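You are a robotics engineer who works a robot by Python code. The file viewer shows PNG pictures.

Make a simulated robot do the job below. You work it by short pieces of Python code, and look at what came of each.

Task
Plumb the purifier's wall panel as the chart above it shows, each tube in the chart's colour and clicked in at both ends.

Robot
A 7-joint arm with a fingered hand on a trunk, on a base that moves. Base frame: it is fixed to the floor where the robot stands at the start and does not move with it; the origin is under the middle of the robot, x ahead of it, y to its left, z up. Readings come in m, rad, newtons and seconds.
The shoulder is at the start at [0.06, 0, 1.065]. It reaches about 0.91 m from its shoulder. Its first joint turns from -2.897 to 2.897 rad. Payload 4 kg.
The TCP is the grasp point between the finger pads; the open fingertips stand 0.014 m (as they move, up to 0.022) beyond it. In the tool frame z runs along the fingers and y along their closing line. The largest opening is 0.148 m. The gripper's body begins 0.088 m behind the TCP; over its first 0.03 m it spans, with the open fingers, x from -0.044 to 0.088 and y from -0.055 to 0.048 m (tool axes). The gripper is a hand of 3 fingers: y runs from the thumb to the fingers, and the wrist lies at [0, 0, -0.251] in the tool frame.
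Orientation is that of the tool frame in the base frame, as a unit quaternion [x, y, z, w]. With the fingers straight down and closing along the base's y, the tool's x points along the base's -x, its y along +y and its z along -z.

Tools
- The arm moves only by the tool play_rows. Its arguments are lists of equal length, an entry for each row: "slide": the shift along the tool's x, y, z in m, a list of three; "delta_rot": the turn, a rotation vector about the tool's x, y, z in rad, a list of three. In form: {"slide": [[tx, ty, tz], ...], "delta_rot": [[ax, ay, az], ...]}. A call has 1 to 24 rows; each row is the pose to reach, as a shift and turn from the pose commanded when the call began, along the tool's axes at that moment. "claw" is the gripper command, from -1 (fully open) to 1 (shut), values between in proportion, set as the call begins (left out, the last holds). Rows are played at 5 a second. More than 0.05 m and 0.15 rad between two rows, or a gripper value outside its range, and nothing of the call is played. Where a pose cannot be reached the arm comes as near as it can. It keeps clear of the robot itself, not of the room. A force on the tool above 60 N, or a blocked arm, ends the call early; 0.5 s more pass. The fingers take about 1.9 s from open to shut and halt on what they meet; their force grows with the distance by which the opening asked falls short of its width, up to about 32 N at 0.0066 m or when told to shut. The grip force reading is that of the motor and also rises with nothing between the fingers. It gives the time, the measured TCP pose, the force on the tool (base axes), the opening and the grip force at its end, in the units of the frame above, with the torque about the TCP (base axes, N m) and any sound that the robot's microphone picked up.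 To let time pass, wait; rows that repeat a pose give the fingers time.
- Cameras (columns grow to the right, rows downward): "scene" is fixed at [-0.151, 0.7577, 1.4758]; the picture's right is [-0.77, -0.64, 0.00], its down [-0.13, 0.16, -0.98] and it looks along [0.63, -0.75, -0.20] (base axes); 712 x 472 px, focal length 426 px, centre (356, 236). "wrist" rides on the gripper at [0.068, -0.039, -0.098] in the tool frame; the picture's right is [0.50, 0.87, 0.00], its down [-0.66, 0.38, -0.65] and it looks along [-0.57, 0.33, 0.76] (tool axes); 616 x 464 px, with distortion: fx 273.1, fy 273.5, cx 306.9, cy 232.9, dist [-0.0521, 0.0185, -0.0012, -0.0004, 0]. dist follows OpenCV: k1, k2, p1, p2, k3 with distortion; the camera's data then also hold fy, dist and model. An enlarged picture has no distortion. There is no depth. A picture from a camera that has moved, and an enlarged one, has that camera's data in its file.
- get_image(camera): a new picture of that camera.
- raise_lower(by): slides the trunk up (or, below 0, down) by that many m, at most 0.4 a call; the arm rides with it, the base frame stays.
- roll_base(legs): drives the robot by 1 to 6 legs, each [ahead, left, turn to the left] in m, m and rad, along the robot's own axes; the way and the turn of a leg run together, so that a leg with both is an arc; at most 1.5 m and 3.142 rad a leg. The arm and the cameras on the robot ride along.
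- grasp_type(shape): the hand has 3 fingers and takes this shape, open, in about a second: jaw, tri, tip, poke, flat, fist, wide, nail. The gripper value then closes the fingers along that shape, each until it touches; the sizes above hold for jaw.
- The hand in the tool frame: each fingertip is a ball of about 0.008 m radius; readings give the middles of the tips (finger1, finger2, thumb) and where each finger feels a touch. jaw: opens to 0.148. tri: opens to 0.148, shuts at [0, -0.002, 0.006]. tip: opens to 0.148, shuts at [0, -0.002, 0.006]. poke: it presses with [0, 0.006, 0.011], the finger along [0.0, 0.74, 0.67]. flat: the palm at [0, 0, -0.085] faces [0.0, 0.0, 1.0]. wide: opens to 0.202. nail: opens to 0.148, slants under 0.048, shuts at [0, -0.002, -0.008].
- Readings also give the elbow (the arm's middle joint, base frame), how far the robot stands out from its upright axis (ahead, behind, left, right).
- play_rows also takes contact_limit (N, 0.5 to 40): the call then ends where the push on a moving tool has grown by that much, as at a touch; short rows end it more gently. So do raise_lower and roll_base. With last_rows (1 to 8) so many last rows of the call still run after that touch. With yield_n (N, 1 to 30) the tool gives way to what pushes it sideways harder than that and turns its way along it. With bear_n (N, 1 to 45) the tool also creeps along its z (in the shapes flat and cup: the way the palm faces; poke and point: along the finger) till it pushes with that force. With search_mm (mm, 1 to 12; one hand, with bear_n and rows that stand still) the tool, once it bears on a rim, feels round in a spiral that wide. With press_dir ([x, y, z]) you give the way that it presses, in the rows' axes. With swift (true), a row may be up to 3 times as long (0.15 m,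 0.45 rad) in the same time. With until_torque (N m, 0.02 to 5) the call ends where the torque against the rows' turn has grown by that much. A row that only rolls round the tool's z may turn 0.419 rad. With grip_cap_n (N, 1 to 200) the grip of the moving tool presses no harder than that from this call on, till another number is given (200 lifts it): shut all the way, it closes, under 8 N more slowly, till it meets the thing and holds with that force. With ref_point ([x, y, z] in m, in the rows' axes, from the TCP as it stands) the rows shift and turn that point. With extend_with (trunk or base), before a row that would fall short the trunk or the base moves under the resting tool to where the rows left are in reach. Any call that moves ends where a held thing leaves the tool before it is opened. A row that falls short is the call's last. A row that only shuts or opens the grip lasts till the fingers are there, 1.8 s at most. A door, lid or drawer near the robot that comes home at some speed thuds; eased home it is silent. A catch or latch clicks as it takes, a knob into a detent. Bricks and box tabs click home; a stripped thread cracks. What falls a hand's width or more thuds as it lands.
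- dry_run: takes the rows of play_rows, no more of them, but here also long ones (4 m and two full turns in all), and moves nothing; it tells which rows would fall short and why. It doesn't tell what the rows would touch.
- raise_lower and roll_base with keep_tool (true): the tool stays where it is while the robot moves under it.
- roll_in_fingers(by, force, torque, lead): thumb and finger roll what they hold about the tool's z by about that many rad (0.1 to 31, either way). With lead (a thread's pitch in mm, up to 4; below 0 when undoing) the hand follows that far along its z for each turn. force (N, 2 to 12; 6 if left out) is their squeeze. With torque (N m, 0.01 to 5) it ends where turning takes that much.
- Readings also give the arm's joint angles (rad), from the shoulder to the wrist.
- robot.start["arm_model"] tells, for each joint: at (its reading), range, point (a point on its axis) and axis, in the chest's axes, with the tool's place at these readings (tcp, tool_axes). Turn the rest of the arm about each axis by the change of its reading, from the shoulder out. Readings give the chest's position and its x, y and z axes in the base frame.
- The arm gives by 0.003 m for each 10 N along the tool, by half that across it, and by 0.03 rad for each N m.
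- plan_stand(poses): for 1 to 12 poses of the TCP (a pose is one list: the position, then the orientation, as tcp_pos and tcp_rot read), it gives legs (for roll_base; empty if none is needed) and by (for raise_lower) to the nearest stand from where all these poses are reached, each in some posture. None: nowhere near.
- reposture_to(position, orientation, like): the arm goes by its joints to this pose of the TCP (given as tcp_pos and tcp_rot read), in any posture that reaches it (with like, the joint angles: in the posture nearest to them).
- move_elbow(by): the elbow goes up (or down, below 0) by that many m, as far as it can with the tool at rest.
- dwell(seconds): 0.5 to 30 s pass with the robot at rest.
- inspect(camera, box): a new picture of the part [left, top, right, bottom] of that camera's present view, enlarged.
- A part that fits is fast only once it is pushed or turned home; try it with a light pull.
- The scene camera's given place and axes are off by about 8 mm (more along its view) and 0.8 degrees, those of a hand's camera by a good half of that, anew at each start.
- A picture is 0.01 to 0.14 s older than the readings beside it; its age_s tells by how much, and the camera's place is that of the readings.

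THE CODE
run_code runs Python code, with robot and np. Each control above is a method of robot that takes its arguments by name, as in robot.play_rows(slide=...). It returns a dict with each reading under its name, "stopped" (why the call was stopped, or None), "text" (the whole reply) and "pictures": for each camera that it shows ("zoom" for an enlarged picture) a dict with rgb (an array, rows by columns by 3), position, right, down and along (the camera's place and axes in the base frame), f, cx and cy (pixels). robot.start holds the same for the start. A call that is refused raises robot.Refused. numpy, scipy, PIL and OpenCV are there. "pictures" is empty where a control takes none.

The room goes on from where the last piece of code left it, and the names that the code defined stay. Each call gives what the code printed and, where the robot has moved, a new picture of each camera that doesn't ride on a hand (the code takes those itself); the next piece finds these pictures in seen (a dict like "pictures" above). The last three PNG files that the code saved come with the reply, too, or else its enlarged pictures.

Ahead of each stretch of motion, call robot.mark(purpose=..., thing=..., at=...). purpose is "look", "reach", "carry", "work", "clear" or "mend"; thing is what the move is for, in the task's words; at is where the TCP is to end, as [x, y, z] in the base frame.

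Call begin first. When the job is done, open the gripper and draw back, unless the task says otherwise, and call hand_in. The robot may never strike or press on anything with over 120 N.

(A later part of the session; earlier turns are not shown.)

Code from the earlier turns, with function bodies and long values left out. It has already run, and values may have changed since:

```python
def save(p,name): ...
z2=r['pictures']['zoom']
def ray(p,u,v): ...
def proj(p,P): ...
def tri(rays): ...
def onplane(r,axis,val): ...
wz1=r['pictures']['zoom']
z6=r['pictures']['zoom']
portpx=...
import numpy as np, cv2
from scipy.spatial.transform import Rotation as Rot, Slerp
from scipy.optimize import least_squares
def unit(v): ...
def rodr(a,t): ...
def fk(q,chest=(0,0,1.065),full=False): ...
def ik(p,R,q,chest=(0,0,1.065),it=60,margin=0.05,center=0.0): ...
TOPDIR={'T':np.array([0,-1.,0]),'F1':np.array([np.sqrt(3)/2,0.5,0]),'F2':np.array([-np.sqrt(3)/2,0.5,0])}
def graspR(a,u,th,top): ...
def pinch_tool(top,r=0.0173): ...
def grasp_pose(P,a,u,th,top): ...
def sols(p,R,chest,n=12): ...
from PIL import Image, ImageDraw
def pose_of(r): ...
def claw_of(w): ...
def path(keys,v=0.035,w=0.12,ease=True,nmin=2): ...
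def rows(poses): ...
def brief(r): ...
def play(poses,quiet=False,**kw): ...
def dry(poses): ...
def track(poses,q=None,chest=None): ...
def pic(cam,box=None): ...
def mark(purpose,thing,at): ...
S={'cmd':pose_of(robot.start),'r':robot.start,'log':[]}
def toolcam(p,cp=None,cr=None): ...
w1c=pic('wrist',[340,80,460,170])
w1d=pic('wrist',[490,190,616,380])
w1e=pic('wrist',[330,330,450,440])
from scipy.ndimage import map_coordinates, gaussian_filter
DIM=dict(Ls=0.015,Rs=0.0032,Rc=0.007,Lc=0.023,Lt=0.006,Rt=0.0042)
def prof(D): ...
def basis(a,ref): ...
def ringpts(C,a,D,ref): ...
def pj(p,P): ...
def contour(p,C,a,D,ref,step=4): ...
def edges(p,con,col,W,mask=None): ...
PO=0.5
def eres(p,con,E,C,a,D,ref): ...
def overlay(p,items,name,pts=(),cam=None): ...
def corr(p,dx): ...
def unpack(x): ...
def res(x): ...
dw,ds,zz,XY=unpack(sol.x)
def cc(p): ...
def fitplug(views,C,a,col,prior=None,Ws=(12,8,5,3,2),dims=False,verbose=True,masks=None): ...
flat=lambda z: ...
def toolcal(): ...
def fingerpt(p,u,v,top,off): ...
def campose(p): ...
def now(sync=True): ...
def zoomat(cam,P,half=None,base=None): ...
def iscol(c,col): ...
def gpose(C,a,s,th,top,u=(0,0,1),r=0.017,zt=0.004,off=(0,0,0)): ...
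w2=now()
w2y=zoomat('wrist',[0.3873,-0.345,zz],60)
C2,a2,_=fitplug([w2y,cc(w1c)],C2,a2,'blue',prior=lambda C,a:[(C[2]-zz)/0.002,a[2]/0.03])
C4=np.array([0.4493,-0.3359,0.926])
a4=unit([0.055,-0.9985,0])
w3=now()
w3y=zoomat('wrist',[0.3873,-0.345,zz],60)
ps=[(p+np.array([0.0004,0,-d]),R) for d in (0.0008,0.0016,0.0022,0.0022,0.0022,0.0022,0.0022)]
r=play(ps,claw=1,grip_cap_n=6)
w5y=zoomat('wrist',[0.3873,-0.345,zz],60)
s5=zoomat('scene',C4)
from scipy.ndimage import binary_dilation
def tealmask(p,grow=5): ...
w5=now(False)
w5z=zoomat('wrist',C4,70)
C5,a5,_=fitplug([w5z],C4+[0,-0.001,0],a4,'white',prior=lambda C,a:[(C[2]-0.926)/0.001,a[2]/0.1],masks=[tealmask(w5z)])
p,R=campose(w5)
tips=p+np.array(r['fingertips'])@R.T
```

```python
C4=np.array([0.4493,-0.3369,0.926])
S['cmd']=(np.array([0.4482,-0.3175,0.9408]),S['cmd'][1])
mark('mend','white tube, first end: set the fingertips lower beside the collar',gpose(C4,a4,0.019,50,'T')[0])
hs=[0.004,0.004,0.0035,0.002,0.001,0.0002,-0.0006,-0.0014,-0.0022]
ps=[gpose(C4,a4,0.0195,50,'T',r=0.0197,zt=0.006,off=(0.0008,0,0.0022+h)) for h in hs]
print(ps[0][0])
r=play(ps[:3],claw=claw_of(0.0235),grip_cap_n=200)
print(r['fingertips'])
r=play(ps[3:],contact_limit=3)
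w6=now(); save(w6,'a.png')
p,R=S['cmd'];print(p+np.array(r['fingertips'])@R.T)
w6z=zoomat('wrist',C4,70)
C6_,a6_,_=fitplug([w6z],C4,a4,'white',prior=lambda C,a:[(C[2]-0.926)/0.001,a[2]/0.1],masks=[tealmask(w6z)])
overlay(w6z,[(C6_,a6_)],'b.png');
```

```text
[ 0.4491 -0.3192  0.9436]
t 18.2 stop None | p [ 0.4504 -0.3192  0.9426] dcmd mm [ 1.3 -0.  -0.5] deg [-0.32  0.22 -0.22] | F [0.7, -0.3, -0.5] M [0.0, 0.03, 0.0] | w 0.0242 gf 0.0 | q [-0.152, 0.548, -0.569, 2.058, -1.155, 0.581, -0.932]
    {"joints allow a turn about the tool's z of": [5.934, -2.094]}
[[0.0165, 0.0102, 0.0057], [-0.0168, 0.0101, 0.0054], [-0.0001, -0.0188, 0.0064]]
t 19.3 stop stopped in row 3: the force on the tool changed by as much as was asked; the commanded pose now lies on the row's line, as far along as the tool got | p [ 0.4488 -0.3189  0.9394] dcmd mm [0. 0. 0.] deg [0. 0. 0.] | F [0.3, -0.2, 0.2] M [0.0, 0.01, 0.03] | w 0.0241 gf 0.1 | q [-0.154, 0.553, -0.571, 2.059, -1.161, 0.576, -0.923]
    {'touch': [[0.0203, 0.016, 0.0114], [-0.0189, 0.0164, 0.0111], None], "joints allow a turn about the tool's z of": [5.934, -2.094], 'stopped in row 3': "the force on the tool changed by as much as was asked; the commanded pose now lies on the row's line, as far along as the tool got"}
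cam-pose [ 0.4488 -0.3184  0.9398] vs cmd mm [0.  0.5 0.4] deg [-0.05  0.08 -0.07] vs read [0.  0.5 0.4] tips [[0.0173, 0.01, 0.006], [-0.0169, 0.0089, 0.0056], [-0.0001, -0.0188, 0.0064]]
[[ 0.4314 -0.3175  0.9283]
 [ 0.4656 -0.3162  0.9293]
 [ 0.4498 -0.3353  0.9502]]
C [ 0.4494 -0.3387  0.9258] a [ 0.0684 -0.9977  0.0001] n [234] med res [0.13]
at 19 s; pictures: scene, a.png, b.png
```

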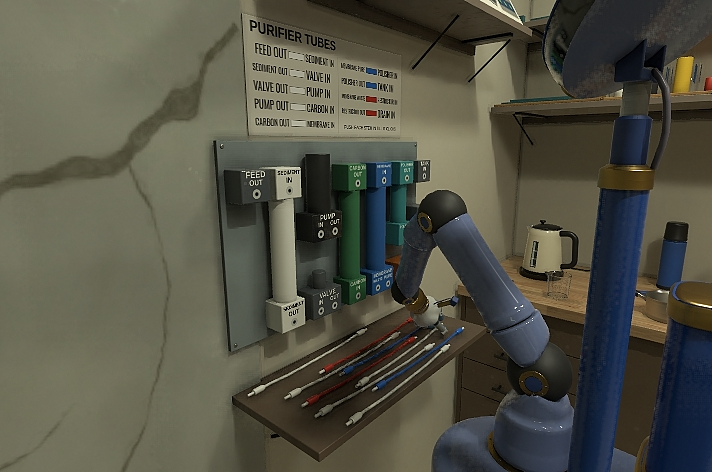

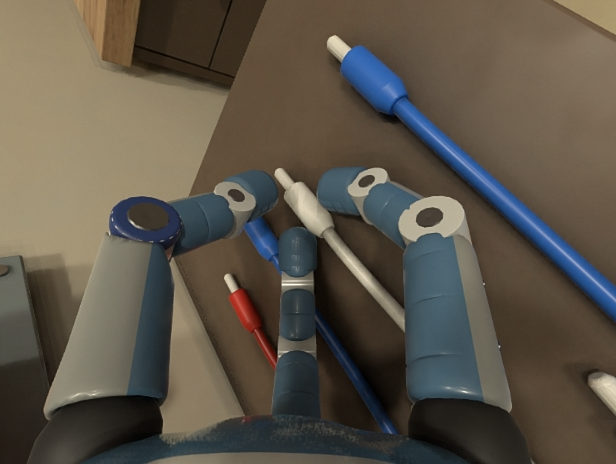

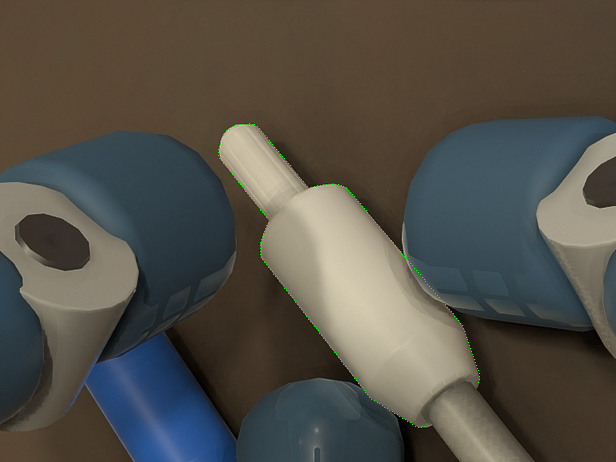

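```python
p,R=S['cmd']
ps=[(p+np.array([-0.0003,-0.002,-d]),R) for d in (0.001,0.0016,0.002,0.002,0.002,0.002)]
r=play(ps,claw=claw_of(0.013),grip_cap_n=7)
w7=now(False)
p,R=campose(w7);print(p+np.array(r['fingertips'])@R.T)
w7z=zoomat('wrist',C4,70)
C7,a7,_=fitplug([w7z],C6_,a6_,'white',prior=lambda C,a:[(C[2]-0.926)/0.001,a[2]/0.1],masks=[tealmask(w7z)])
overlay(w7z,[(C7,a7)],'b.png');
```

```text
t 20.7 stop None | p [ 0.4499 -0.3214  0.9375] dcmd mm [ 1.4 -1.  -0.3] deg [0.05 0.03 0.02] | F [-0.1, 1.0, -0.8] M [-0.02, -0.01, 0.02] | w 0.015 gf 6.9 | q [-0.148, 0.56, -0.572, 2.058, -1.164, 0.571, -0.922]
    {'mean force': [0.18, -0.16, -0.15], 'touch': [[0.0063, 0.0038, 0.0034], [-0.0056, 0.0042, 0.0039], [0.0002, -0.003, 0.0077]], "joints allow a turn about the tool's z of": [5.934, -2.094]}
cam-pose [ 0.4504 -0.3218  0.9397] vs cmd mm [ 1.8 -1.5  1.9] deg [0.01 0.   0.03] vs read [ 0.5 -0.4  2.2] tips [[0.0117, 0.0042, 0.0033], [-0.0121, 0.0038, 0.0039], [0.0001, -0.0084, 0.0026]]
[[ 0.4386 -0.3223  0.9344]
 [ 0.4625 -0.3218  0.9342]
 [ 0.4507 -0.3292  0.9445]]
C [ 0.4616 -0.3483  0.9079] a [-0.2208 -0.9599  0.1726] n [79] med res [0.49]
at 21 s; pictures: scene, b.png
```

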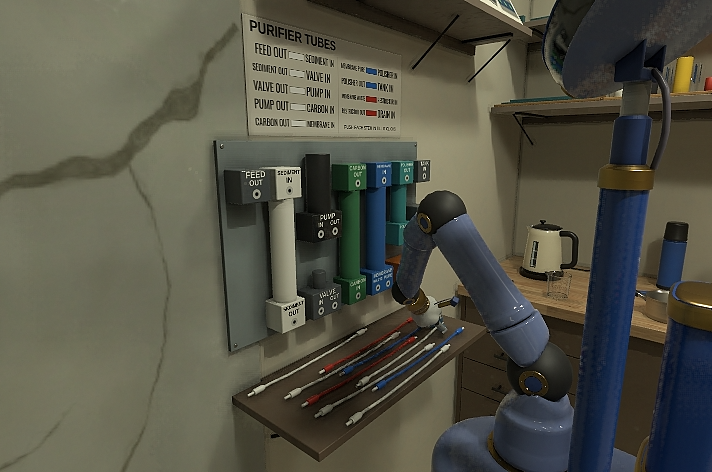

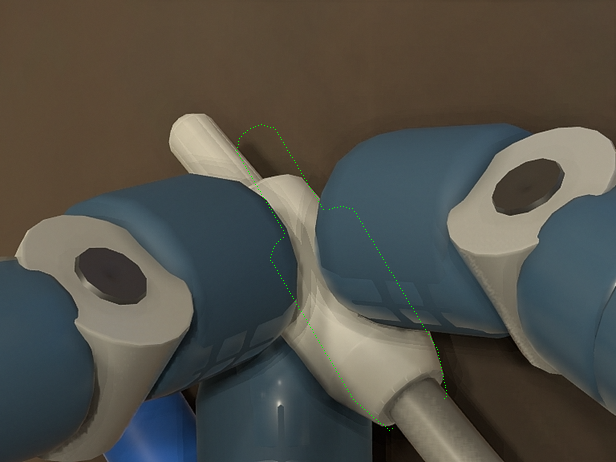

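```python
def tcam(p):
    cp,cr=toolcal();return toolcam(p,cp,cr)
def inhand(p,tip,rear,top,col,name='a.png',sig=0.0007,Ws=(8,5,3,2),x0=0.0,mask=None):
    """tip, rear: pixels of the stem's end and of the taper's end; the pose in the tool frame"""
    q=tcam(p);t=TOPDIR[top];n=np.cross([0,0,1.],t)
    def hit(uv):
        o,d=ray(q,*uv);return o+d*(x0-o@n)/(d@n)
    A=hit(tip);B=hit(rear);a=unit(A-B);C=(A+B)/2+a*((DIM['Lc']+DIM['Lt'])/2-DIM['Ls']/2)
    print('init len',np.linalg.norm(A-B))
    tm=tealmask(p)
    C,a,_=fitplug([q],C,a,col,prior=lambda C,a:[((C-a*0.019)@n-x0)/sig,(a@n)/0.15],masks=[tm if mask is None else (lambda E:tm(E)|mask(E))],Ws=Ws)
    overlay(q,[(C,a)],name)
    tips=p['tips'];print('theta',round(np.degrees(np.arctan2(a[2],a@t)),1),'yaw',round(np.degrees(np.arcsin(a@n)),1))
    for f in tips:
        d=f-C;pp=d-a*(d@a);u=unit(np.cross(n,a));u*=np.sign(u@t);print('   s %.1f side %.1f up %.1f dist %.1f'%(-(d@a)*1e3,pp@n*1e3,pp@u*1e3,np.linalg.norm(pp)*1e3))
    return C,a
Ch,ah=inhand(w7z,(186,131),(415,402),'T','white')
print(r['text'])
```

```text
init len 0.04506106563850401
C [-0.0009 -0.0046  0.024 ] a [-0.0164 -0.6779  0.735 ] n [131] med res [0.31]
theta 47.3 yaw -0.9
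   s 21.4 side 12.2 up 7.6 dist 14.4
   s 20.3 side -11.6 up 7.5 dist 13.8
   s 13.2 side 0.8 up 17.3 dist 17.3
time: 20.7
tcp_pos: [0.4499, -0.3214, 0.9375]
tcp_rot: [-0.024, 0.905, -0.425, 0.009]
force: [-0.1, 1.0, -0.8]
mean force: [0.18, -0.16, -0.15]
moment: [-0.02, -0.01, 0.02]
grip_width: 0.015
grasp_force: 6.9
shape: jaw
fingertips: [[0.0117, 0.0042, 0.0033], [-0.0121, 0.0038, 0.0039], [0.0001, -0.0084, 0.0026]]
touch: [[0.0063, 0.0038, 0.0034], [-0.0056, 0.0042, 0.0039], [0.0002, -0.003, 0.0077]]
joint angles: [-0.148, 0.56, -0.572, 2.058, -1.164, 0.571, -0.922]
elbow: [0.266, 0.0106, 1.3351]
joints allow a turn about the tool's z of: [5.934, -2.094]
trunk travel left (down, up): [-0.5, 0.09]
robot x, y, heading: [-0.003, 0.0016, 0.001]
stands out: [0.503, 0.285, 0.321, 0.34]
chest position: [0.0015, 0.0005, 1.0653]
chest axes: [[1.0, 0.0, -0.0001], [0.0, 1.0, 0.0], [0.0001, 0.0, 1.0]]
at 21 s; pictures: a.png
```

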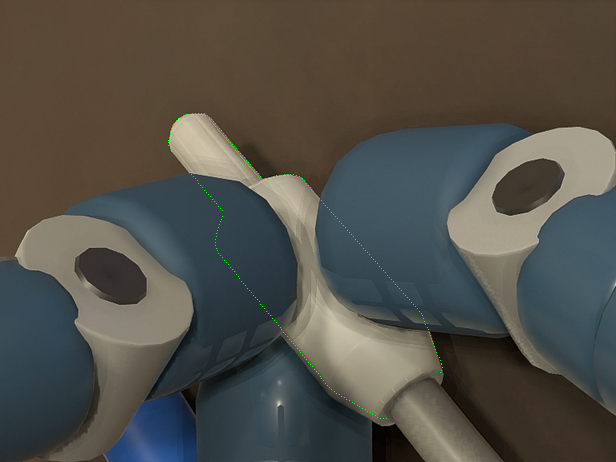

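```python
mark('carry','white tube, first end, to CARBON OUT',[0.51,-0.08,1.38])
p,R=S['cmd']
ps=[(p+np.array([0,0,d]),R) for d in (0.002,0.006,0.012,0.018,0.022,0.022)]
r=play(ps,claw=claw_of(0.006),grip_cap_n=15)
w8=now(False)
def handzoom(half=70,P=(0,0,0.012)):
    p,R=campose(S['w']);return zoomat('wrist',p+R@np.array(P),half)
w8z=handzoom();save(w8z,'a.png')
s8=zoomat('scene',C4+[0,0,0.02]);save(s8,'b.png')
```

```text
t 22.4 stop None | p [ 0.45   -0.323   0.9606] dcmd mm [ 1.5 -2.6  0.8] deg [0.05 0.03 0.02] | F [0.2, 0.1, 0.3] M [0.0, -0.01, -0.02] | w 0.0147 gf 15.4 | q [-0.138, 0.501, -0.562, 2.046, -1.127, 0.611, -1.002]
    {'touch': [[0.0063, 0.0027, 0.0038], [-0.0061, 0.0029, 0.0043], [0.0002, -0.0018, 0.0049]], "joints allow a turn about the tool's z of": [5.934, -2.094]}
cam-pose [ 0.4493 -0.3222  0.9612] vs cmd mm [ 0.7 -1.8  1.4] deg [-0.02  0.    0.04] vs read [-0.7  0.8  0.6] tips [[0.0109, 0.0024, 0.0042], [-0.0119, 0.0029, 0.0037], [-0.0006, -0.0073, 0.0002]]
at 22 s; pictures: scene, a.png, b.png
```

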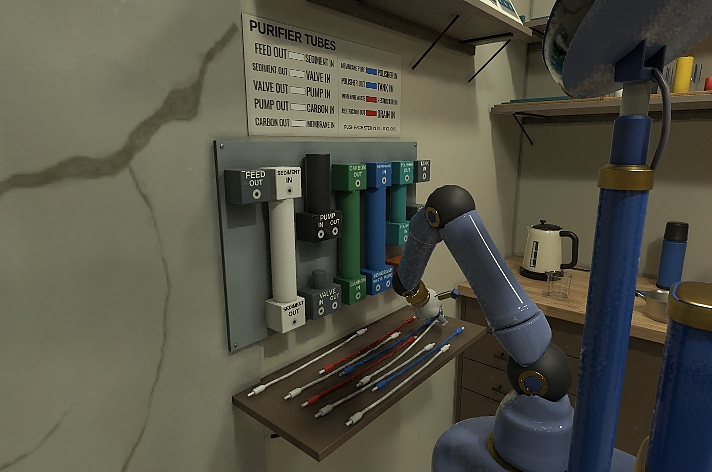

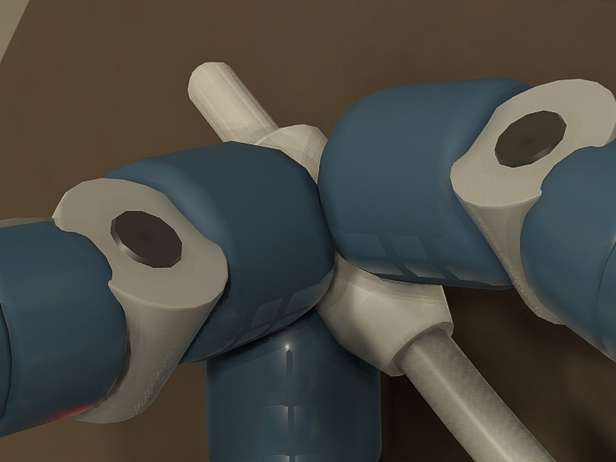

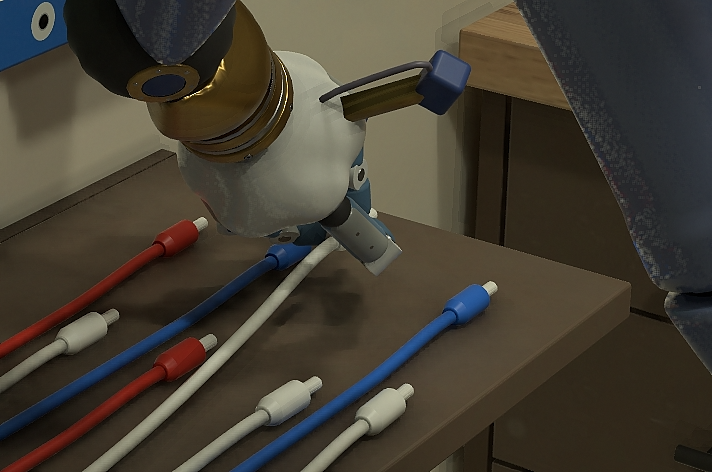

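```python
Ch,ah=inhand(w8z,(205,78),(428,350),'T','white')
p,R=campose(w8);tipw=p+R@(Ch+ah*DIM['Ls']);print('tip world',tipw,pj(s8,tipw),'rear',pj(s8,p+R@(Ch-ah*0.0296)))
print(tri([ray(w8z,205,78),ray(s8,374,212)]))
ports0={k:onplane(ray(cc(v[0]),v[1],v[2]),0,0.55) for k,v in portpx.items()}
for k in ('CARBON_OUT','MEM_IN','RES_OUT'):print(k,ports0[k])
# panel screw seen by both cameras
print(tri([ray(cc(w2),47,262),ray(cc(w3),36,266)]))
im=Image.fromarray(s8['rgb']).crop((300,170,420,280)).resize((720,660),Image.LANCZOS);im.save('b.png')
```

```text
init len 0.04552071123198011
C [-0.0012 -0.0047  0.0247] a [-0.001  -0.6713  0.7412] n [105] med res [0.34]
theta 47.8 yaw -0.1
   s 20.0 side 12.1 up 8.4 dist 14.8
   s 20.6 side -10.7 up 8.4 dist 13.6
   s 16.4 side 0.6 up 18.3 dist 18.3
tip world [ 0.4524 -0.36    0.9498] [[374.6307 215.4488]] rear [[334.1006 247.2726]]
(array([ 0.4506, -0.3568,  0.9529]), [0.0005035395645833331, 0.0005035395645832013])
CARBON_OUT [ 0.55   -0.0648  1.3761]
MEM_IN [ 0.55   -0.175   1.3764]
RES_OUT [ 0.55   -0.3304  1.0753]
(array([ 0.6096, -0.4217,  1.0412]), [0.00010365467380064463, 0.00010365467380046618])
at 22 s; pictures: a.png, b.png
```

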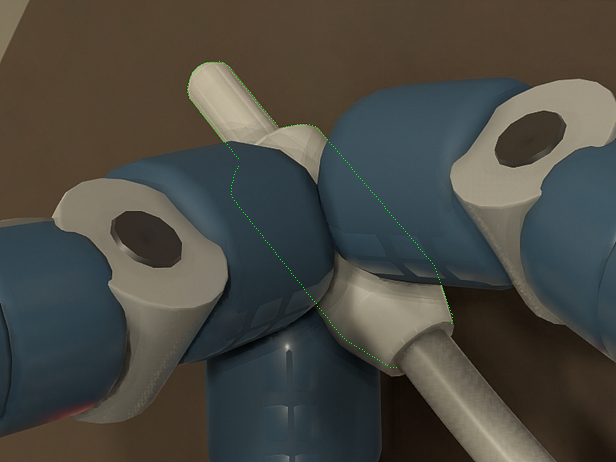

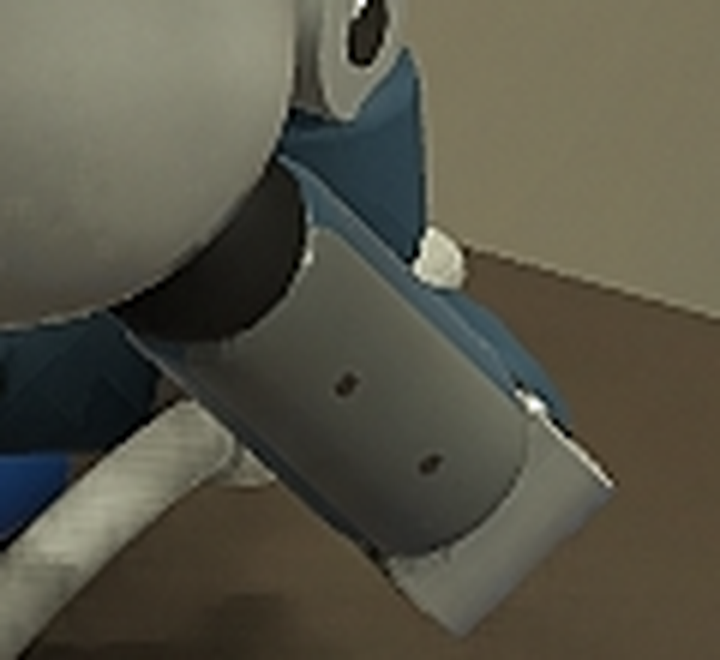

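```python
def insR(ah,top,psi,axis=(1,0,0)):
    """tool orientation that points the held plug (ah, tool frame) along axis, the hand on the side psi (0 above, + left)"""
    t=TOPDIR[top];uh=unit(-np.array([0,0,1.])+ah*ah[2]);A=unit(axis);ps_=np.radians(psi)
    u=np.array([0,np.sin(ps_),np.cos(ps_)]);u=unit(u-A*(A@u))
    return np.stack([A,u,np.cross(A,u)],1)@np.stack([ah,uh,np.cross(ah,uh)],1).T
def inspose(port,gap,Ch,ah,top,psi,axis=(1,0,0)):
    """gap: from the stem's tip to the port's face"""
    R=insR(ah,top,psi,axis);return np.array(port)-unit(axis)*gap-R@(Ch+ah*DIM['Ls']),R
def slerp(R1,R2,t): return Slerp([0,1],Rot.from_matrix([R1,R2]))(t).as_matrix()
port=np.array([0.553,-0.067,1.376])
p0,R0_=S['cmd']
for chest in ((0,0,1.065),(0,0,1.15),(0,-0.15,1.15)):
  print(chest)
  for psi in (-60,-30,0,20,40,60,90):
    g=inspose(port,0.05,Ch,ah,'T',psi)
    ps=path([(p0+[0,0.02,0.15],slerp(R0_,g[1],0.15)),(np.array([0.45,-0.12,1.3]),slerp(R0_,g[1],0.8)),g,inspose(port,-0.016,Ch,ah,'T',psi)])
    T=track(ps,chest=chest);print('  ',psi,len(ps),np.round(T[-1],2),'maxerr',T[:,7].max().round(4),'max dq',np.abs(np.diff(T[1:,:7],axis=0)).max().round(2), 'elbow',fk(T[-1,:7],chest,True)[2][3].round(2))
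```

```text
(0, 0, 1.065)
   -60 19 [-1.32 -0.65 -1.22  1.46  0.21  0.94 -2.83  0.    0.  ] maxerr 0.0 max dq 0.21 elbow [ 0.05 -0.19  1.34]
   -30 18 [-1.32 -0.43 -1.21  1.3  -0.02  1.11 -2.95  0.    0.  ] maxerr 0.0 max dq 0.19 elbow [ 0.06 -0.13  1.38]
   0 18 [-1.39 -0.37 -1.06  1.28 -0.51  1.2  -2.95  0.    0.  ] maxerr 0.0 max dq 0.27 elbow [ 0.07 -0.11  1.39]
   20 18 [-1.43 -0.35 -0.97  1.35 -0.84  1.25 -2.95  0.    0.  ] maxerr 0.0 max dq 0.35 elbow [ 0.08 -0.1   1.39]
   40 19 [-1.47 -0.33 -0.9   1.48 -1.15  1.3  -2.95  0.    0.  ] maxerr 0.0 max dq 0.38 elbow [ 0.08 -0.09  1.39]
   60 19 [-1.58 -0.35 -0.91  1.65 -1.47  1.39 -2.95  0.    0.  ] maxerr 0.0 max dq 0.47 elbow [ 0.09 -0.1   1.39]
   90 21 [-0.69 -0.16 -0.27  1.92 -1.7   1.18 -2.93  0.    0.  ] maxerr 0.0 max dq 0.16 elbow [ 0.05 -0.02  1.4 ]
(0, 0, 1.15)
   -60 19 [-1.31 -0.84 -1.18  1.74  0.03  0.73 -2.82  0.    0.  ] maxerr 0.0 max dq 0.32 elbow [ 0.03 -0.24  1.39]
   -30 18 [-1.3  -0.66 -1.07  1.64 -0.33  0.89 -2.79  0.    0.  ] maxerr 0.0 max dq 0.24 elbow [ 0.04 -0.19  1.43]
   0 18 [-1.14 -0.42 -0.92  1.65 -0.52  0.93 -2.89  0.    0.  ] maxerr 0.0 max dq 0.18 elbow [ 0.04 -0.12  1.47]
   20 18 [-0.94 -0.31 -0.71  1.71 -0.72  0.93 -2.9   0.    0.  ] maxerr 0.0 max dq 0.17 elbow [ 0.04 -0.08  1.48]
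   40 19 [-0.82 -0.25 -0.51  1.8  -1.03  0.96 -2.83  0.    0.  ] maxerr 0.0 max dq 0.17 elbow [ 0.04 -0.05  1.48]
   60 19 [-0.8  -0.2  -0.42  1.93 -1.36  1.04 -2.74  0.    0.  ] maxerr 0.0 max dq 0.18 elbow [ 0.05 -0.04  1.49]
   90 21 [-0.86 -0.11 -0.45  2.13 -1.81  1.22 -2.65  0.    0.  ] maxerr 0.0 max dq 0.17 elbow [ 0.07 -0.01  1.49]
(0, -0.15, 1.15)
   -60 19 [-1.51 -0.85 -0.97  1.95 -0.59  0.5  -2.06  0.    0.  ] maxerr 0.0 max dq 0.15 elbow [ 0.08 -0.39  1.39]
   -30 18 [-1.39 -0.51 -0.9   1.76 -0.49  0.76 -2.37  0.    0.  ] maxerr 0.0 max dq 0.14 elbow [ 0.06 -0.3   1.45]
   0 18 [-1.07 -0.22 -0.63  1.64 -0.54  0.94 -2.58  0.    0.  ] maxerr 0.0 max dq 0.15 elbow [ 0.06 -0.2   1.49]
   20 18 [-0.93 -0.12 -0.41  1.61 -0.75  1.07 -2.61  0.    0.  ] maxerr 0.0 max dq 0.16 elbow [ 0.07 -0.16  1.49]
   40 19 [-0.88 -0.04 -0.27  1.64 -1.01  1.19 -2.62  0.    0.  ] maxerr 0.0 max dq 0.16 elbow [ 0.08 -0.14  1.49]
   60 19 [-0.89  0.03 -0.2   1.7  -1.25  1.31 -2.65  0.    0.  ] maxerr 0.0 max dq 0.17 elbow [ 0.1  -0.12  1.49]
   90 21 [-0.94  0.13 -0.21  1.87 -1.59  1.46 -2.71  0.    0.  ] maxerr 0.0 max dq 0.17 elbow [ 0.11 -0.09  1.48]
at 22 s; pictures: none, as the robot has not moved
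```

```python
def trunk(by,**kw):
    r=robot.raise_lower(by=by,**kw);S['r']=r;S['log'].append(r)
    if not kw.get('keep_tool'): S['cmd']=(S['cmd'][0]+[0,0,by],S['cmd'][1])
    brief(r);return r
r=trunk(0.085)
w9=now();save(w9,'a.png')
p0,R0_=S['cmd']
for psi in (0,25):
    g=inspose(port,0.07,Ch,ah,'T',psi)
    ps=path([(p0+[0,0.04,0.12],slerp(R0_,g[1],0.2)),(np.array([0.44,-0.12,1.33]),slerp(R0_,g[1],0.8)),g],v=0.03,w=0.11)
    print(len(ps));dry(ps+[inspose(port,-0.02,Ch,ah,'T',psi)])
```

```text
t 24.0 stop None | p [ 0.4498 -0.3227  1.0466] dcmd mm [ 1.3 -2.3  1.8] deg [0.05 0.03 0.02] | F [0.0, 0.2, -1.0] M [-0.02, 0.03, -0.02] | w 0.0138 gf 15.1 | q [-0.138, 0.501, -0.56, 2.047, -1.129, 0.611, -1.0]
    {'touch': [[0.0057, 0.0043, 0.0051], [-0.0064, 0.0045, 0.0046], [0.0001, -0.0012, 0.0052]]}
cam-pose [ 0.4506 -0.3224  1.0462] vs cmd mm [ 2.1 -2.   1.4] deg [ 0.07 -0.03  0.02] vs read [ 0.8  0.3 -0.4] tips [[0.0109, 0.0024, 0.0042], [-0.0109, 0.0042, 0.0042], [-0.0003, -0.0058, 0.0008]]
17
every row is in reach
fingertips at the last pose, as now bent (base frame): [[0.535, -0.08, 1.385], [0.536, -0.058, 1.384], [0.54, -0.069, 1.393]]
17
every row is in reach
fingertips at the last pose, as now bent (base frame): [[0.535, -0.075, 1.389], [0.535, -0.057, 1.38], [0.54, -0.062, 1.392]]
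at 25 s; pictures: scene, a.png
```

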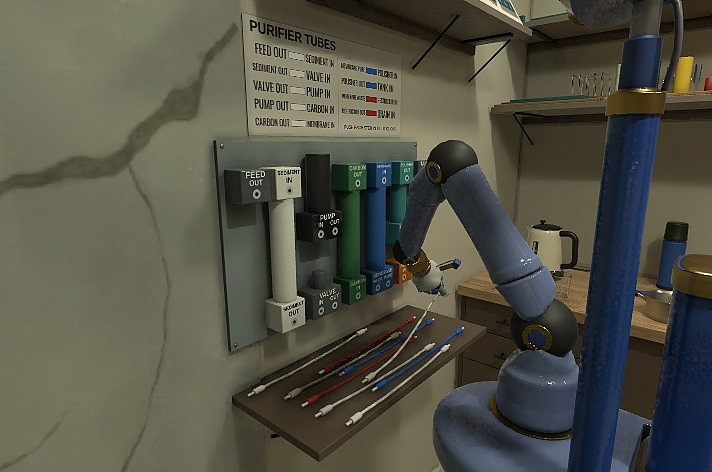

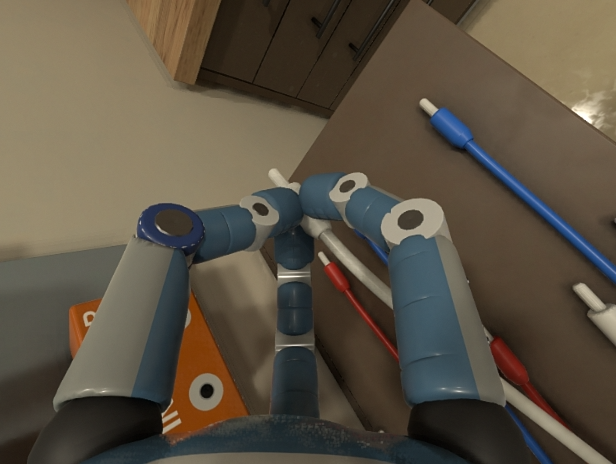

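```python
w9res=pic('wrist',[155,352,257,429]);w9t2=zoomat('wrist',[0.3873,-0.345,zz],55);w9t8=pic('wrist',[290,235,392,312]);w9t1=pic('wrist',[514,262,616,339])
s9=pic('scene',[340,260,500,400]);save(s9,'a.png');save(w9res,'b.png')
g=inspose(port,0.07,Ch,ah,'T',0)
ps=path([(p0+[0,0.04,0.12],slerp(R0_,g[1],0.2)),(np.array([0.44,-0.12,1.33]),slerp(R0_,g[1],0.8)),g],v=0.027,w=0.10)
mark('carry','white tube, first end, to CARBON OUT',inspose(port,0,Ch,ah,'T',0)[0])
r=play(ps)
w10=now();save(w10,'c.png')
```

```text
t 29.7 stop stopped in row 12: the held thing left the tool; the commanded pose is now the measured one | p [ 0.4447 -0.191   1.2577] dcmd mm [0. 0. 0.] deg [0. 0. 0.] | F [0.5, -0.7, 0.8] M [-0.02, 0.01, 0.01] | w 0.0095 gf 15.4 | q [-0.34, -0.363, -0.464, 2.178, -0.941, 0.719, -2.053]
    {"joints allow a turn about the tool's z of": [6.283, -1.047], 'heard': 'thud', 'stopped in row 12': 'the held thing left the tool; the commanded pose is now the measured one'}
cam-pose [ 0.444  -0.1897  1.2592] vs cmd mm [-0.7  1.3  1.5] deg [0.1  0.05 0.03] vs read [-0.7  1.3  1.5] tips [[0.0053, 0.0029, 0.0027], [-0.0059, 0.0027, 0.0033], [0.0, -0.0082, 0.0029]]
at 30 s; pictures: scene, a.png, b.png, c.png
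```

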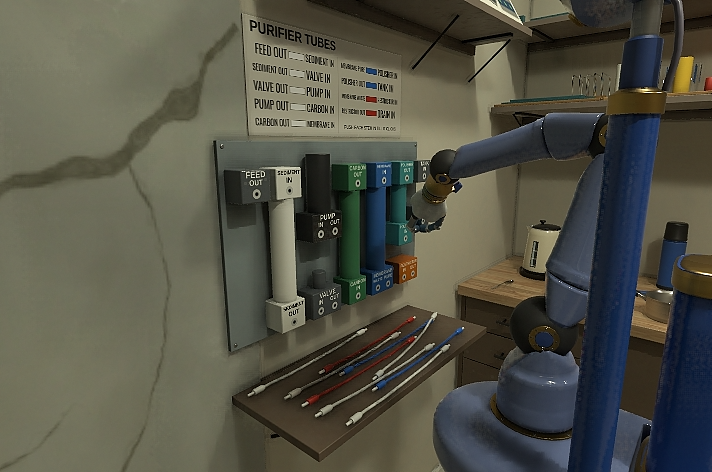

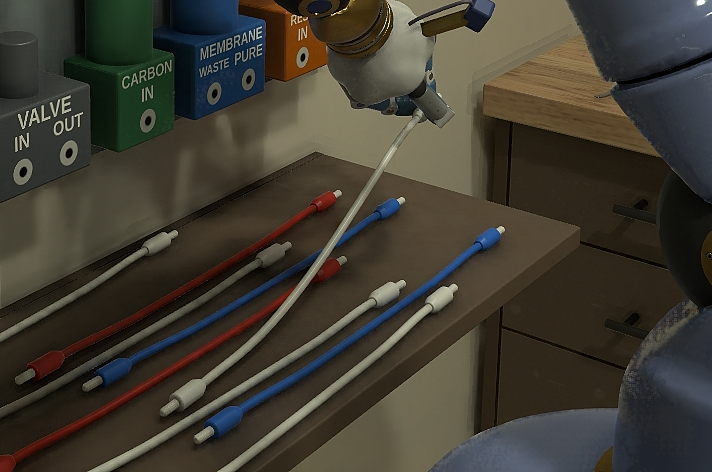

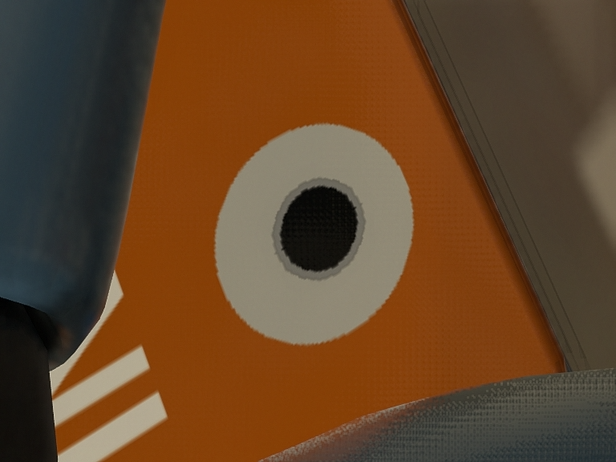

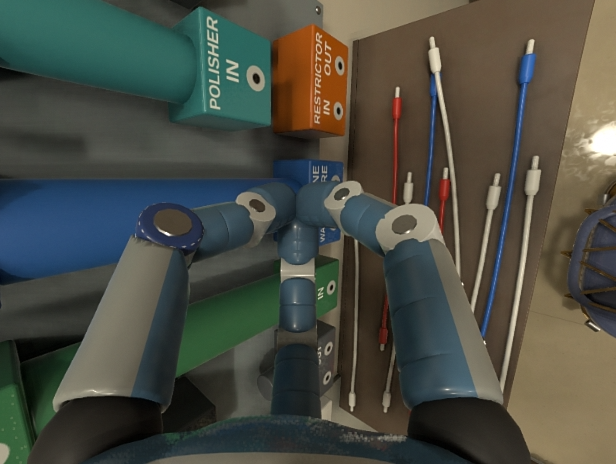

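```python
w10=now()
wa=pic('wrist',[370,20,560,163]);wb=pic('wrist',[370,140,560,283]);wc=pic('wrist',[230,20,382,134])
wd=pic('wrist',[300,260,420,430])
s10=pic('scene',[355,290,475,370])
save(wa,'a.png');save(wc,'b.png');save(s10,'c.png')
```

```text
cam-pose [ 0.444  -0.1897  1.2592] vs cmd mm [0. 0. 0.] deg [0. 0. 0.] vs read [-0.7  1.3  1.5] tips [[0.0053, 0.0029, 0.0027], [-0.0059, 0.0027, 0.0033], [0.0, -0.0082, 0.0029]]
at 30 s; pictures: a.png, b.png, c.png
```

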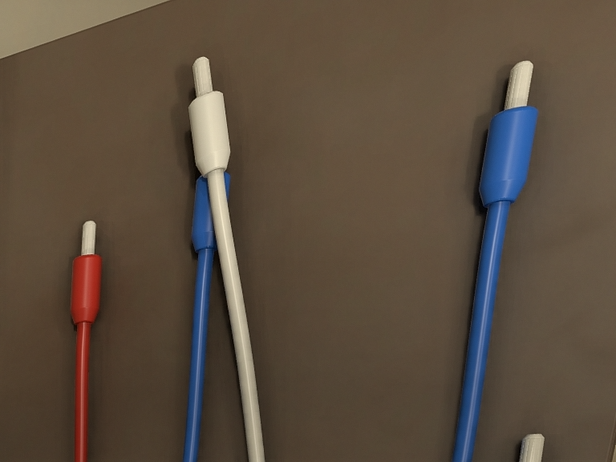

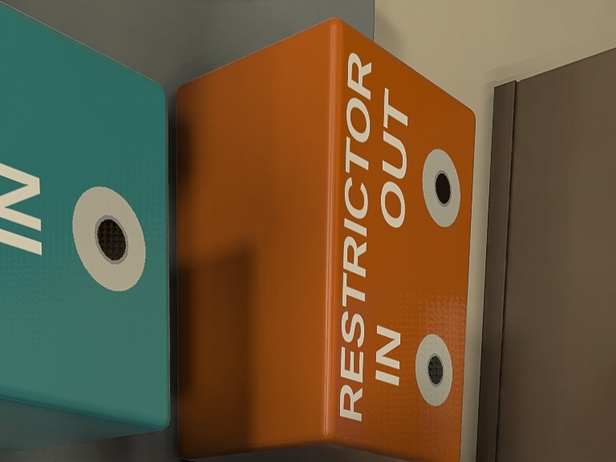

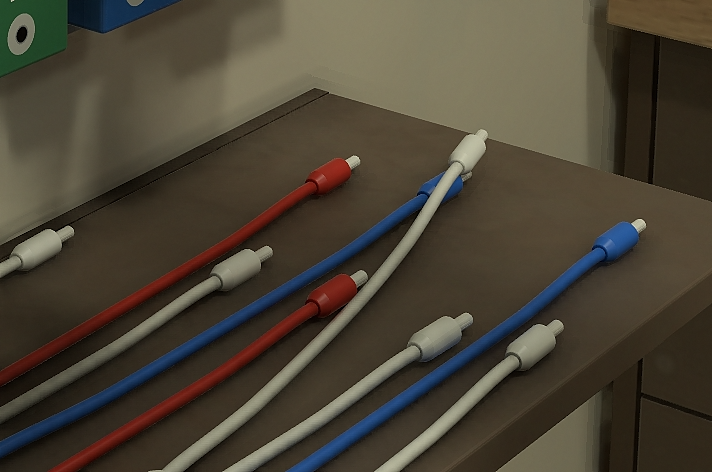

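```python
lib5 = r'''
RRING=0.009
def fitport(p,P,Rr=None,Ws=(14,8,4,2),fitR=False,hole=0.0035,free=False,verbose=False,mask=None):
    """circle fit of a port's ring and hole in a corrected picture; x is kept unless free"""
    P=np.array(P,float);Rr=Rr or RRING;im=p['sm'];h,w,_=im.shape
    ph=np.arange(72)*2*np.pi/72;U=np.stack([0*ph,np.cos(ph),np.sin(ph)],1)
    Rs=np.array([Rr,hole])
    for W in Ws:
        ms=[]
        for k in (0,1):
            x=pj(p,P+Rs[k]*U);d=np.roll(x,-1,0)-np.roll(x,1,0);n=np.stack([d[:,1],-d[:,0]],1);n/=np.linalg.norm(n,axis=1)[:,None]
            n*=np.sign(((x-x.mean(0))*n).sum(1))[:,None]
            rad=np.abs(((x-x.mean(0))*n).sum(1));Wk=min(W,max(1.5,0.45*np.median(rad))) if W<Ws[0] or k==0 else W
            ts=np.arange(-Wk-3,Wk+3.01,0.5);X=x[:,0,None]+n[:,0,None]*ts;Y=x[:,1,None]+n[:,1,None]*ts
            c=np.stack([map_coordinates(im[...,j],[Y-PO,X-PO],order=1,mode='nearest') for j in range(3)],-1)
            dv=c[:,8:-4]-c[:,4:-8];t=ts[6:-6];ins=c[:,:-12];outs=c[:,12:]
            if k==0: g=np.linalg.norm(dv,axis=-1)*(ins.min(-1)>60)*((ins.max(-1)-ins.min(-1))<0.28*ins.max(-1))
            else: g=np.maximum(dv.mean(-1),0)*(ins.max(-1)<60)*(outs.min(-1)>50)*((outs.max(-1)-outs.min(-1))<0.3*outs.max(-1))
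            j=(g*np.exp(-0.5*(t/Wk)**2)).argmax(1);i=np.arange(72);jj=np.clip(j,1,len(t)-2)
            a_,b_,c_=g[i,jj-1],g[i,jj],g[i,jj+1];den=a_-2*b_+c_;off=np.where(den<-1e-6,np.clip(0.5*(a_-c_)/np.minimum(den,-1e-6),-1,1),0)
            E=x+n*(t[jj]+0.5*off)[:,None];ok=(g[i,j]>(5 if k==0 else 12))&(E[:,0]>2)&(E[:,0]<w-3)&(E[:,1]>2)&(E[:,1]<h-3)
            if mask is not None: ok&=~mask(E)
            ms.append((U[ok],n[ok],E[ok]))
        fr=free and W<=4
        def f(z):
            Q=P+z[:3]*1e-3;o=[((pj(p,Q+(Rs[k]+z[3+k]*1e-3)*Uk)-E)*n).sum(1) for k,(Uk,n,E) in enumerate(ms) if len(E)]
            return np.concatenate(o+[[z[0]*(0.05 if fr else 100),z[1]*0.01,z[2]*0.01,z[3]*(0.5 if fitR and W<=8 else 300),z[4]*(1 if W<=8 else 300)]])
        s=least_squares(f,np.zeros(5),loss='cauchy',f_scale=max(0.5,W/5));P=P+s.x[:3]*1e-3;Rs=Rs+s.x[3:]*1e-3
    if verbose:print('port',P,'R',Rs*1e3,'n',[len(m[0]) for m in ms],'res',np.median(np.abs(s.fun)).round(2))
    return P,Rs,[len(m[0]) for m in ms]
'''
open('lib5.py','w').write(lib5); exec(lib5)
OBS=[]   # (name, raw picture, u, v, sigma)
def addport(n,p,u,v):
    q=cc(p);P=onplane(ray(q,u,v),0,0.553);P,Rs,k=fitport(q,P,fitR=True,verbose=True,Ws=(8,4,2) if p['cam']=='wrist' else (4,3,2));uv=pj(q,P)[0];OBS.append((n,p,uv[0],uv[1],0.5));print('   ',n,uv-[u,v])
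addport('RES_OUT',w9res,319,229);addport('RES_OUT',wc,443,188);addport('RES_IN',wc,435,370);addport('POL_IN',wc,112,239)
for k,v in portpx.items():
    if v[0] is not z2: addport(k,*v)
```

```text
port [ 0.553  -0.2847  1.074 ] R [9.8311 3.7765] n [72, 72] res 0.52
    RES_OUT [ 0.0194 -0.3763]
port [ 0.553  -0.3347  1.0671] R [9.8428 3.7728] n [72, 72] res 0.47
    RES_OUT [-0.8178  0.6283]
port [ 0.553  -0.2853  1.0674] R [9.9021 3.7931] n [72, 72] res 0.4
    RES_IN [-0.2615  0.4302]
port [ 0.553  -0.2897  1.1908] R [9.8052 3.8927] n [72, 72] res 0.37
    POL_IN [-1.3915  0.859 ]
port [0.553  0.2441 1.3755] R [9.6174 3.7844] n [72, 72] res 0.16
    FEED_OUT [0.1439 0.1337]
port [0.553  0.1585 1.3755] R [9.6186 3.7509] n [72, 72] res 0.16
    SED_IN [0.2706 0.3384]
port [0.553  0.1582 1.074 ] R [9.6076 3.7699] n [72, 72] res 0.23
    SED_OUT [0.2765 0.0998]
port [0.553  0.0715 1.074 ] R [9.6508 3.7427] n [72, 72] res 0.27
    VALVE_IN [0.0438 0.2995]
port [0.553  0.0231 1.074 ] R [9.6213 3.7509] n [72, 72] res 0.27
    VALVE_OUT [ 0.2857 -0.0174]
port [ 0.553  -0.0686  1.0739] R [9.625 3.757] n [72, 72] res 0.23
    CARBON_IN [ 0.5312 -0.1499]
port [ 0.553  -0.0683  1.3757] R [9.6283 3.7895] n [72, 72] res 0.2
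    CARBON_OUT [-0.0221  0.0392]
port [ 0.553  -0.1793  1.3758] R [9.6361 3.809 ] n [72, 72] res 0.22
    MEM_IN [0.3472 0.4373]
port [ 0.553  -0.2904  1.3758] R [9.637  3.8037] n [72, 72] res 0.23
    POL_OUT [-0.1394 -0.0057]
port [ 0.553  -0.3864  1.3759] R [9.6411 3.7939] n [72, 72] res 0.22
    TANK_IN [ 0.0282 -0.0382]
port [ 0.553  -0.3866  1.2349] R [9.6252 3.7828] n [72, 72] res 0.24
    DRAIN_IN [ 0.2895 -0.0445]
port [ 0.553  -0.2906  1.1946] R [9.6134 3.7834] n [66, 72] res 0.23
    POL_IN [0.4239 0.2814]
port [ 0.553  -0.1554  1.0739] R [9.6449 3.7366] n [72, 72] res 0.28
    MEM_WASTE [ 0.4521 -0.2654]
port [ 0.553  -0.2039  1.0739] R [9.6158 3.7843] n [72, 72] res 0.23
    MEM_PURE [0.2749 0.2324]
port [ 0.553  -0.2867  1.0738] R [9.6588 3.7546] n [72, 72] res 0.26
    RES_IN [0.2845 0.0625]
port [ 0.553  -0.3353  1.0738] R [9.6215 3.7835] n [72, 72] res 0.25
    RES_OUT [ 0.1712 -0.502 ]
at 30 s; pictures: none, as the robot has not moved
```

```python
OBS[0]=('RES_IN',)+OBS[0][1:]
def addplug(n,p,col,tip=None,C=None,a=(0,-1,0),Ws=(10,6,4,2)):
    q=cc(p);a=unit(a)
    if C is None:
        C=onplane(ray(q,*tip),2,0.926)-a*0.0155
    print(n,end=' ');C,a,_=fitplug([q],C,a,col,prior=lambda C,a:[(C[2]-0.926)/0.002,a[2]/0.02],Ws=Ws,masks=[tealmask(q)] if p['cam']=='wrist' else None)
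    for nm,P in (('t',C+a*0.012),('r',C-a*0.02)):
        uv=pj(q,P)[0];OBS.append((n+nm,p,uv[0],uv[1],0.7))
    return C,a
for p in (w1c,w2y,w3y,w5y,w9t2): addplug('T2R',p,'blue',C=[0.3875,-0.3517,0.926])
addplug('T2R',wz1,'blue',(65,72));addplug('T2R',wa,'blue',(522,64))
addplug('T8R',wa,'red',(90,223));
addplug('T3R',w1d,'white',(364,220));addplug('T7R',w1e,'white',(260,137));addplug('T7R',wz1,'white',(420,371));addplug('T5R',wz1,'red',(447,314))
addplug('T1R',w1d,'white',(446,38));addplug('T1R',wz1,'white',(517,168))
for n,col,tip in (('T2R','blue',(644,164)),('T1R','white',(562,265)),('T3R','white',(471,260)),('T5R','red',(368,217)),('T7R','white',(271,191)),('T8R','red',(358,102))): addplug(n,z6,col,tip,Ws=(5,3,2))
save(wb,'a.png');save(w9t8,'b.png');save(wd,'c.png')
```

```text
T2R C [ 0.3873 -0.3525  0.9262] a [ 0.0026 -1.     -0.0003] n [61] med res [0.16]
T2R C [ 0.3877 -0.3517  0.926 ] a [ 0.0375 -0.9993  0.    ] n [15] med res [0.62]
T2R C [ 0.3884 -0.3496  0.926 ] a [-0.0408 -0.9992  0.0003] n [37] med res [0.58]
T2R C [ 0.3879 -0.3494  0.926 ] a [-0.0444 -0.999   0.0004] n [42] med res [0.62]
T2R C [ 0.3865 -0.3523  0.9243] a [ 0.0039 -1.     -0.0004] n [39] med res [0.11]
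T2R C [ 0.3998 -0.3553  0.9167] a [ 0.0245 -0.9997 -0.0007] n [56] med res [0.17]
T2R C [ 0.3858 -0.3517  0.9259] a [ 0.0004 -1.     -0.0001] n [34] med res [0.12]
T8R C [ 0.5462 -0.3299  0.9168] a [ 0.0272 -0.9996  0.0021] n [73] med res [0.27]
T3R C [ 0.4012 -0.203   0.9272] a [-0.0371 -0.9993 -0.0062] n [205] med res [0.13]
T7R C [ 0.5142 -0.2028  0.9277] a [ 0.0026 -1.     -0.0039] n [136] med res [0.09]
T7R C [ 0.5336 -0.1965  0.9184] a [-0.0187 -0.9998 -0.0055] n [66] med res [0.53]
T5R C [ 0.4622 -0.209   0.9264] a [-0.0041 -1.      0.0028] n [80] med res [0.43]
T1R C [ 0.3641 -0.2239  0.9288] a [ 0.0353 -0.9994  0.0001] n [162] med res [0.08]
T1R C [ 0.3759 -0.2183  0.9167] a [ 0.0474 -0.9989 -0.0004] n [46] med res [0.27]
T2R C [ 0.3885 -0.3526  0.9259] a [ 0.0048 -1.     -0.0022] n [40] med res [0.1]
T1R C [ 0.3653 -0.2231  0.9259] a [ 0.0393 -0.9992  0.0007] n [41] med res [0.12]
T3R C [ 0.4026 -0.2023  0.9258] a [-0.0344 -0.9994 -0.0015] n [43] med res [0.21]
T5R C [ 0.464  -0.2089  0.926 ] a [-0.0048 -1.     -0.001 ] n [46] med res [0.18]
T7R C [ 0.517  -0.2027  0.9256] a [ 0.0063 -1.     -0.0044] n [46] med res [0.36]
T8R C [ 0.5463 -0.3296  0.9257] a [ 0.0608 -0.9977 -0.0296] n [38] med res [0.52]
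at 30 s; pictures: a.png, b.png, c.png
```

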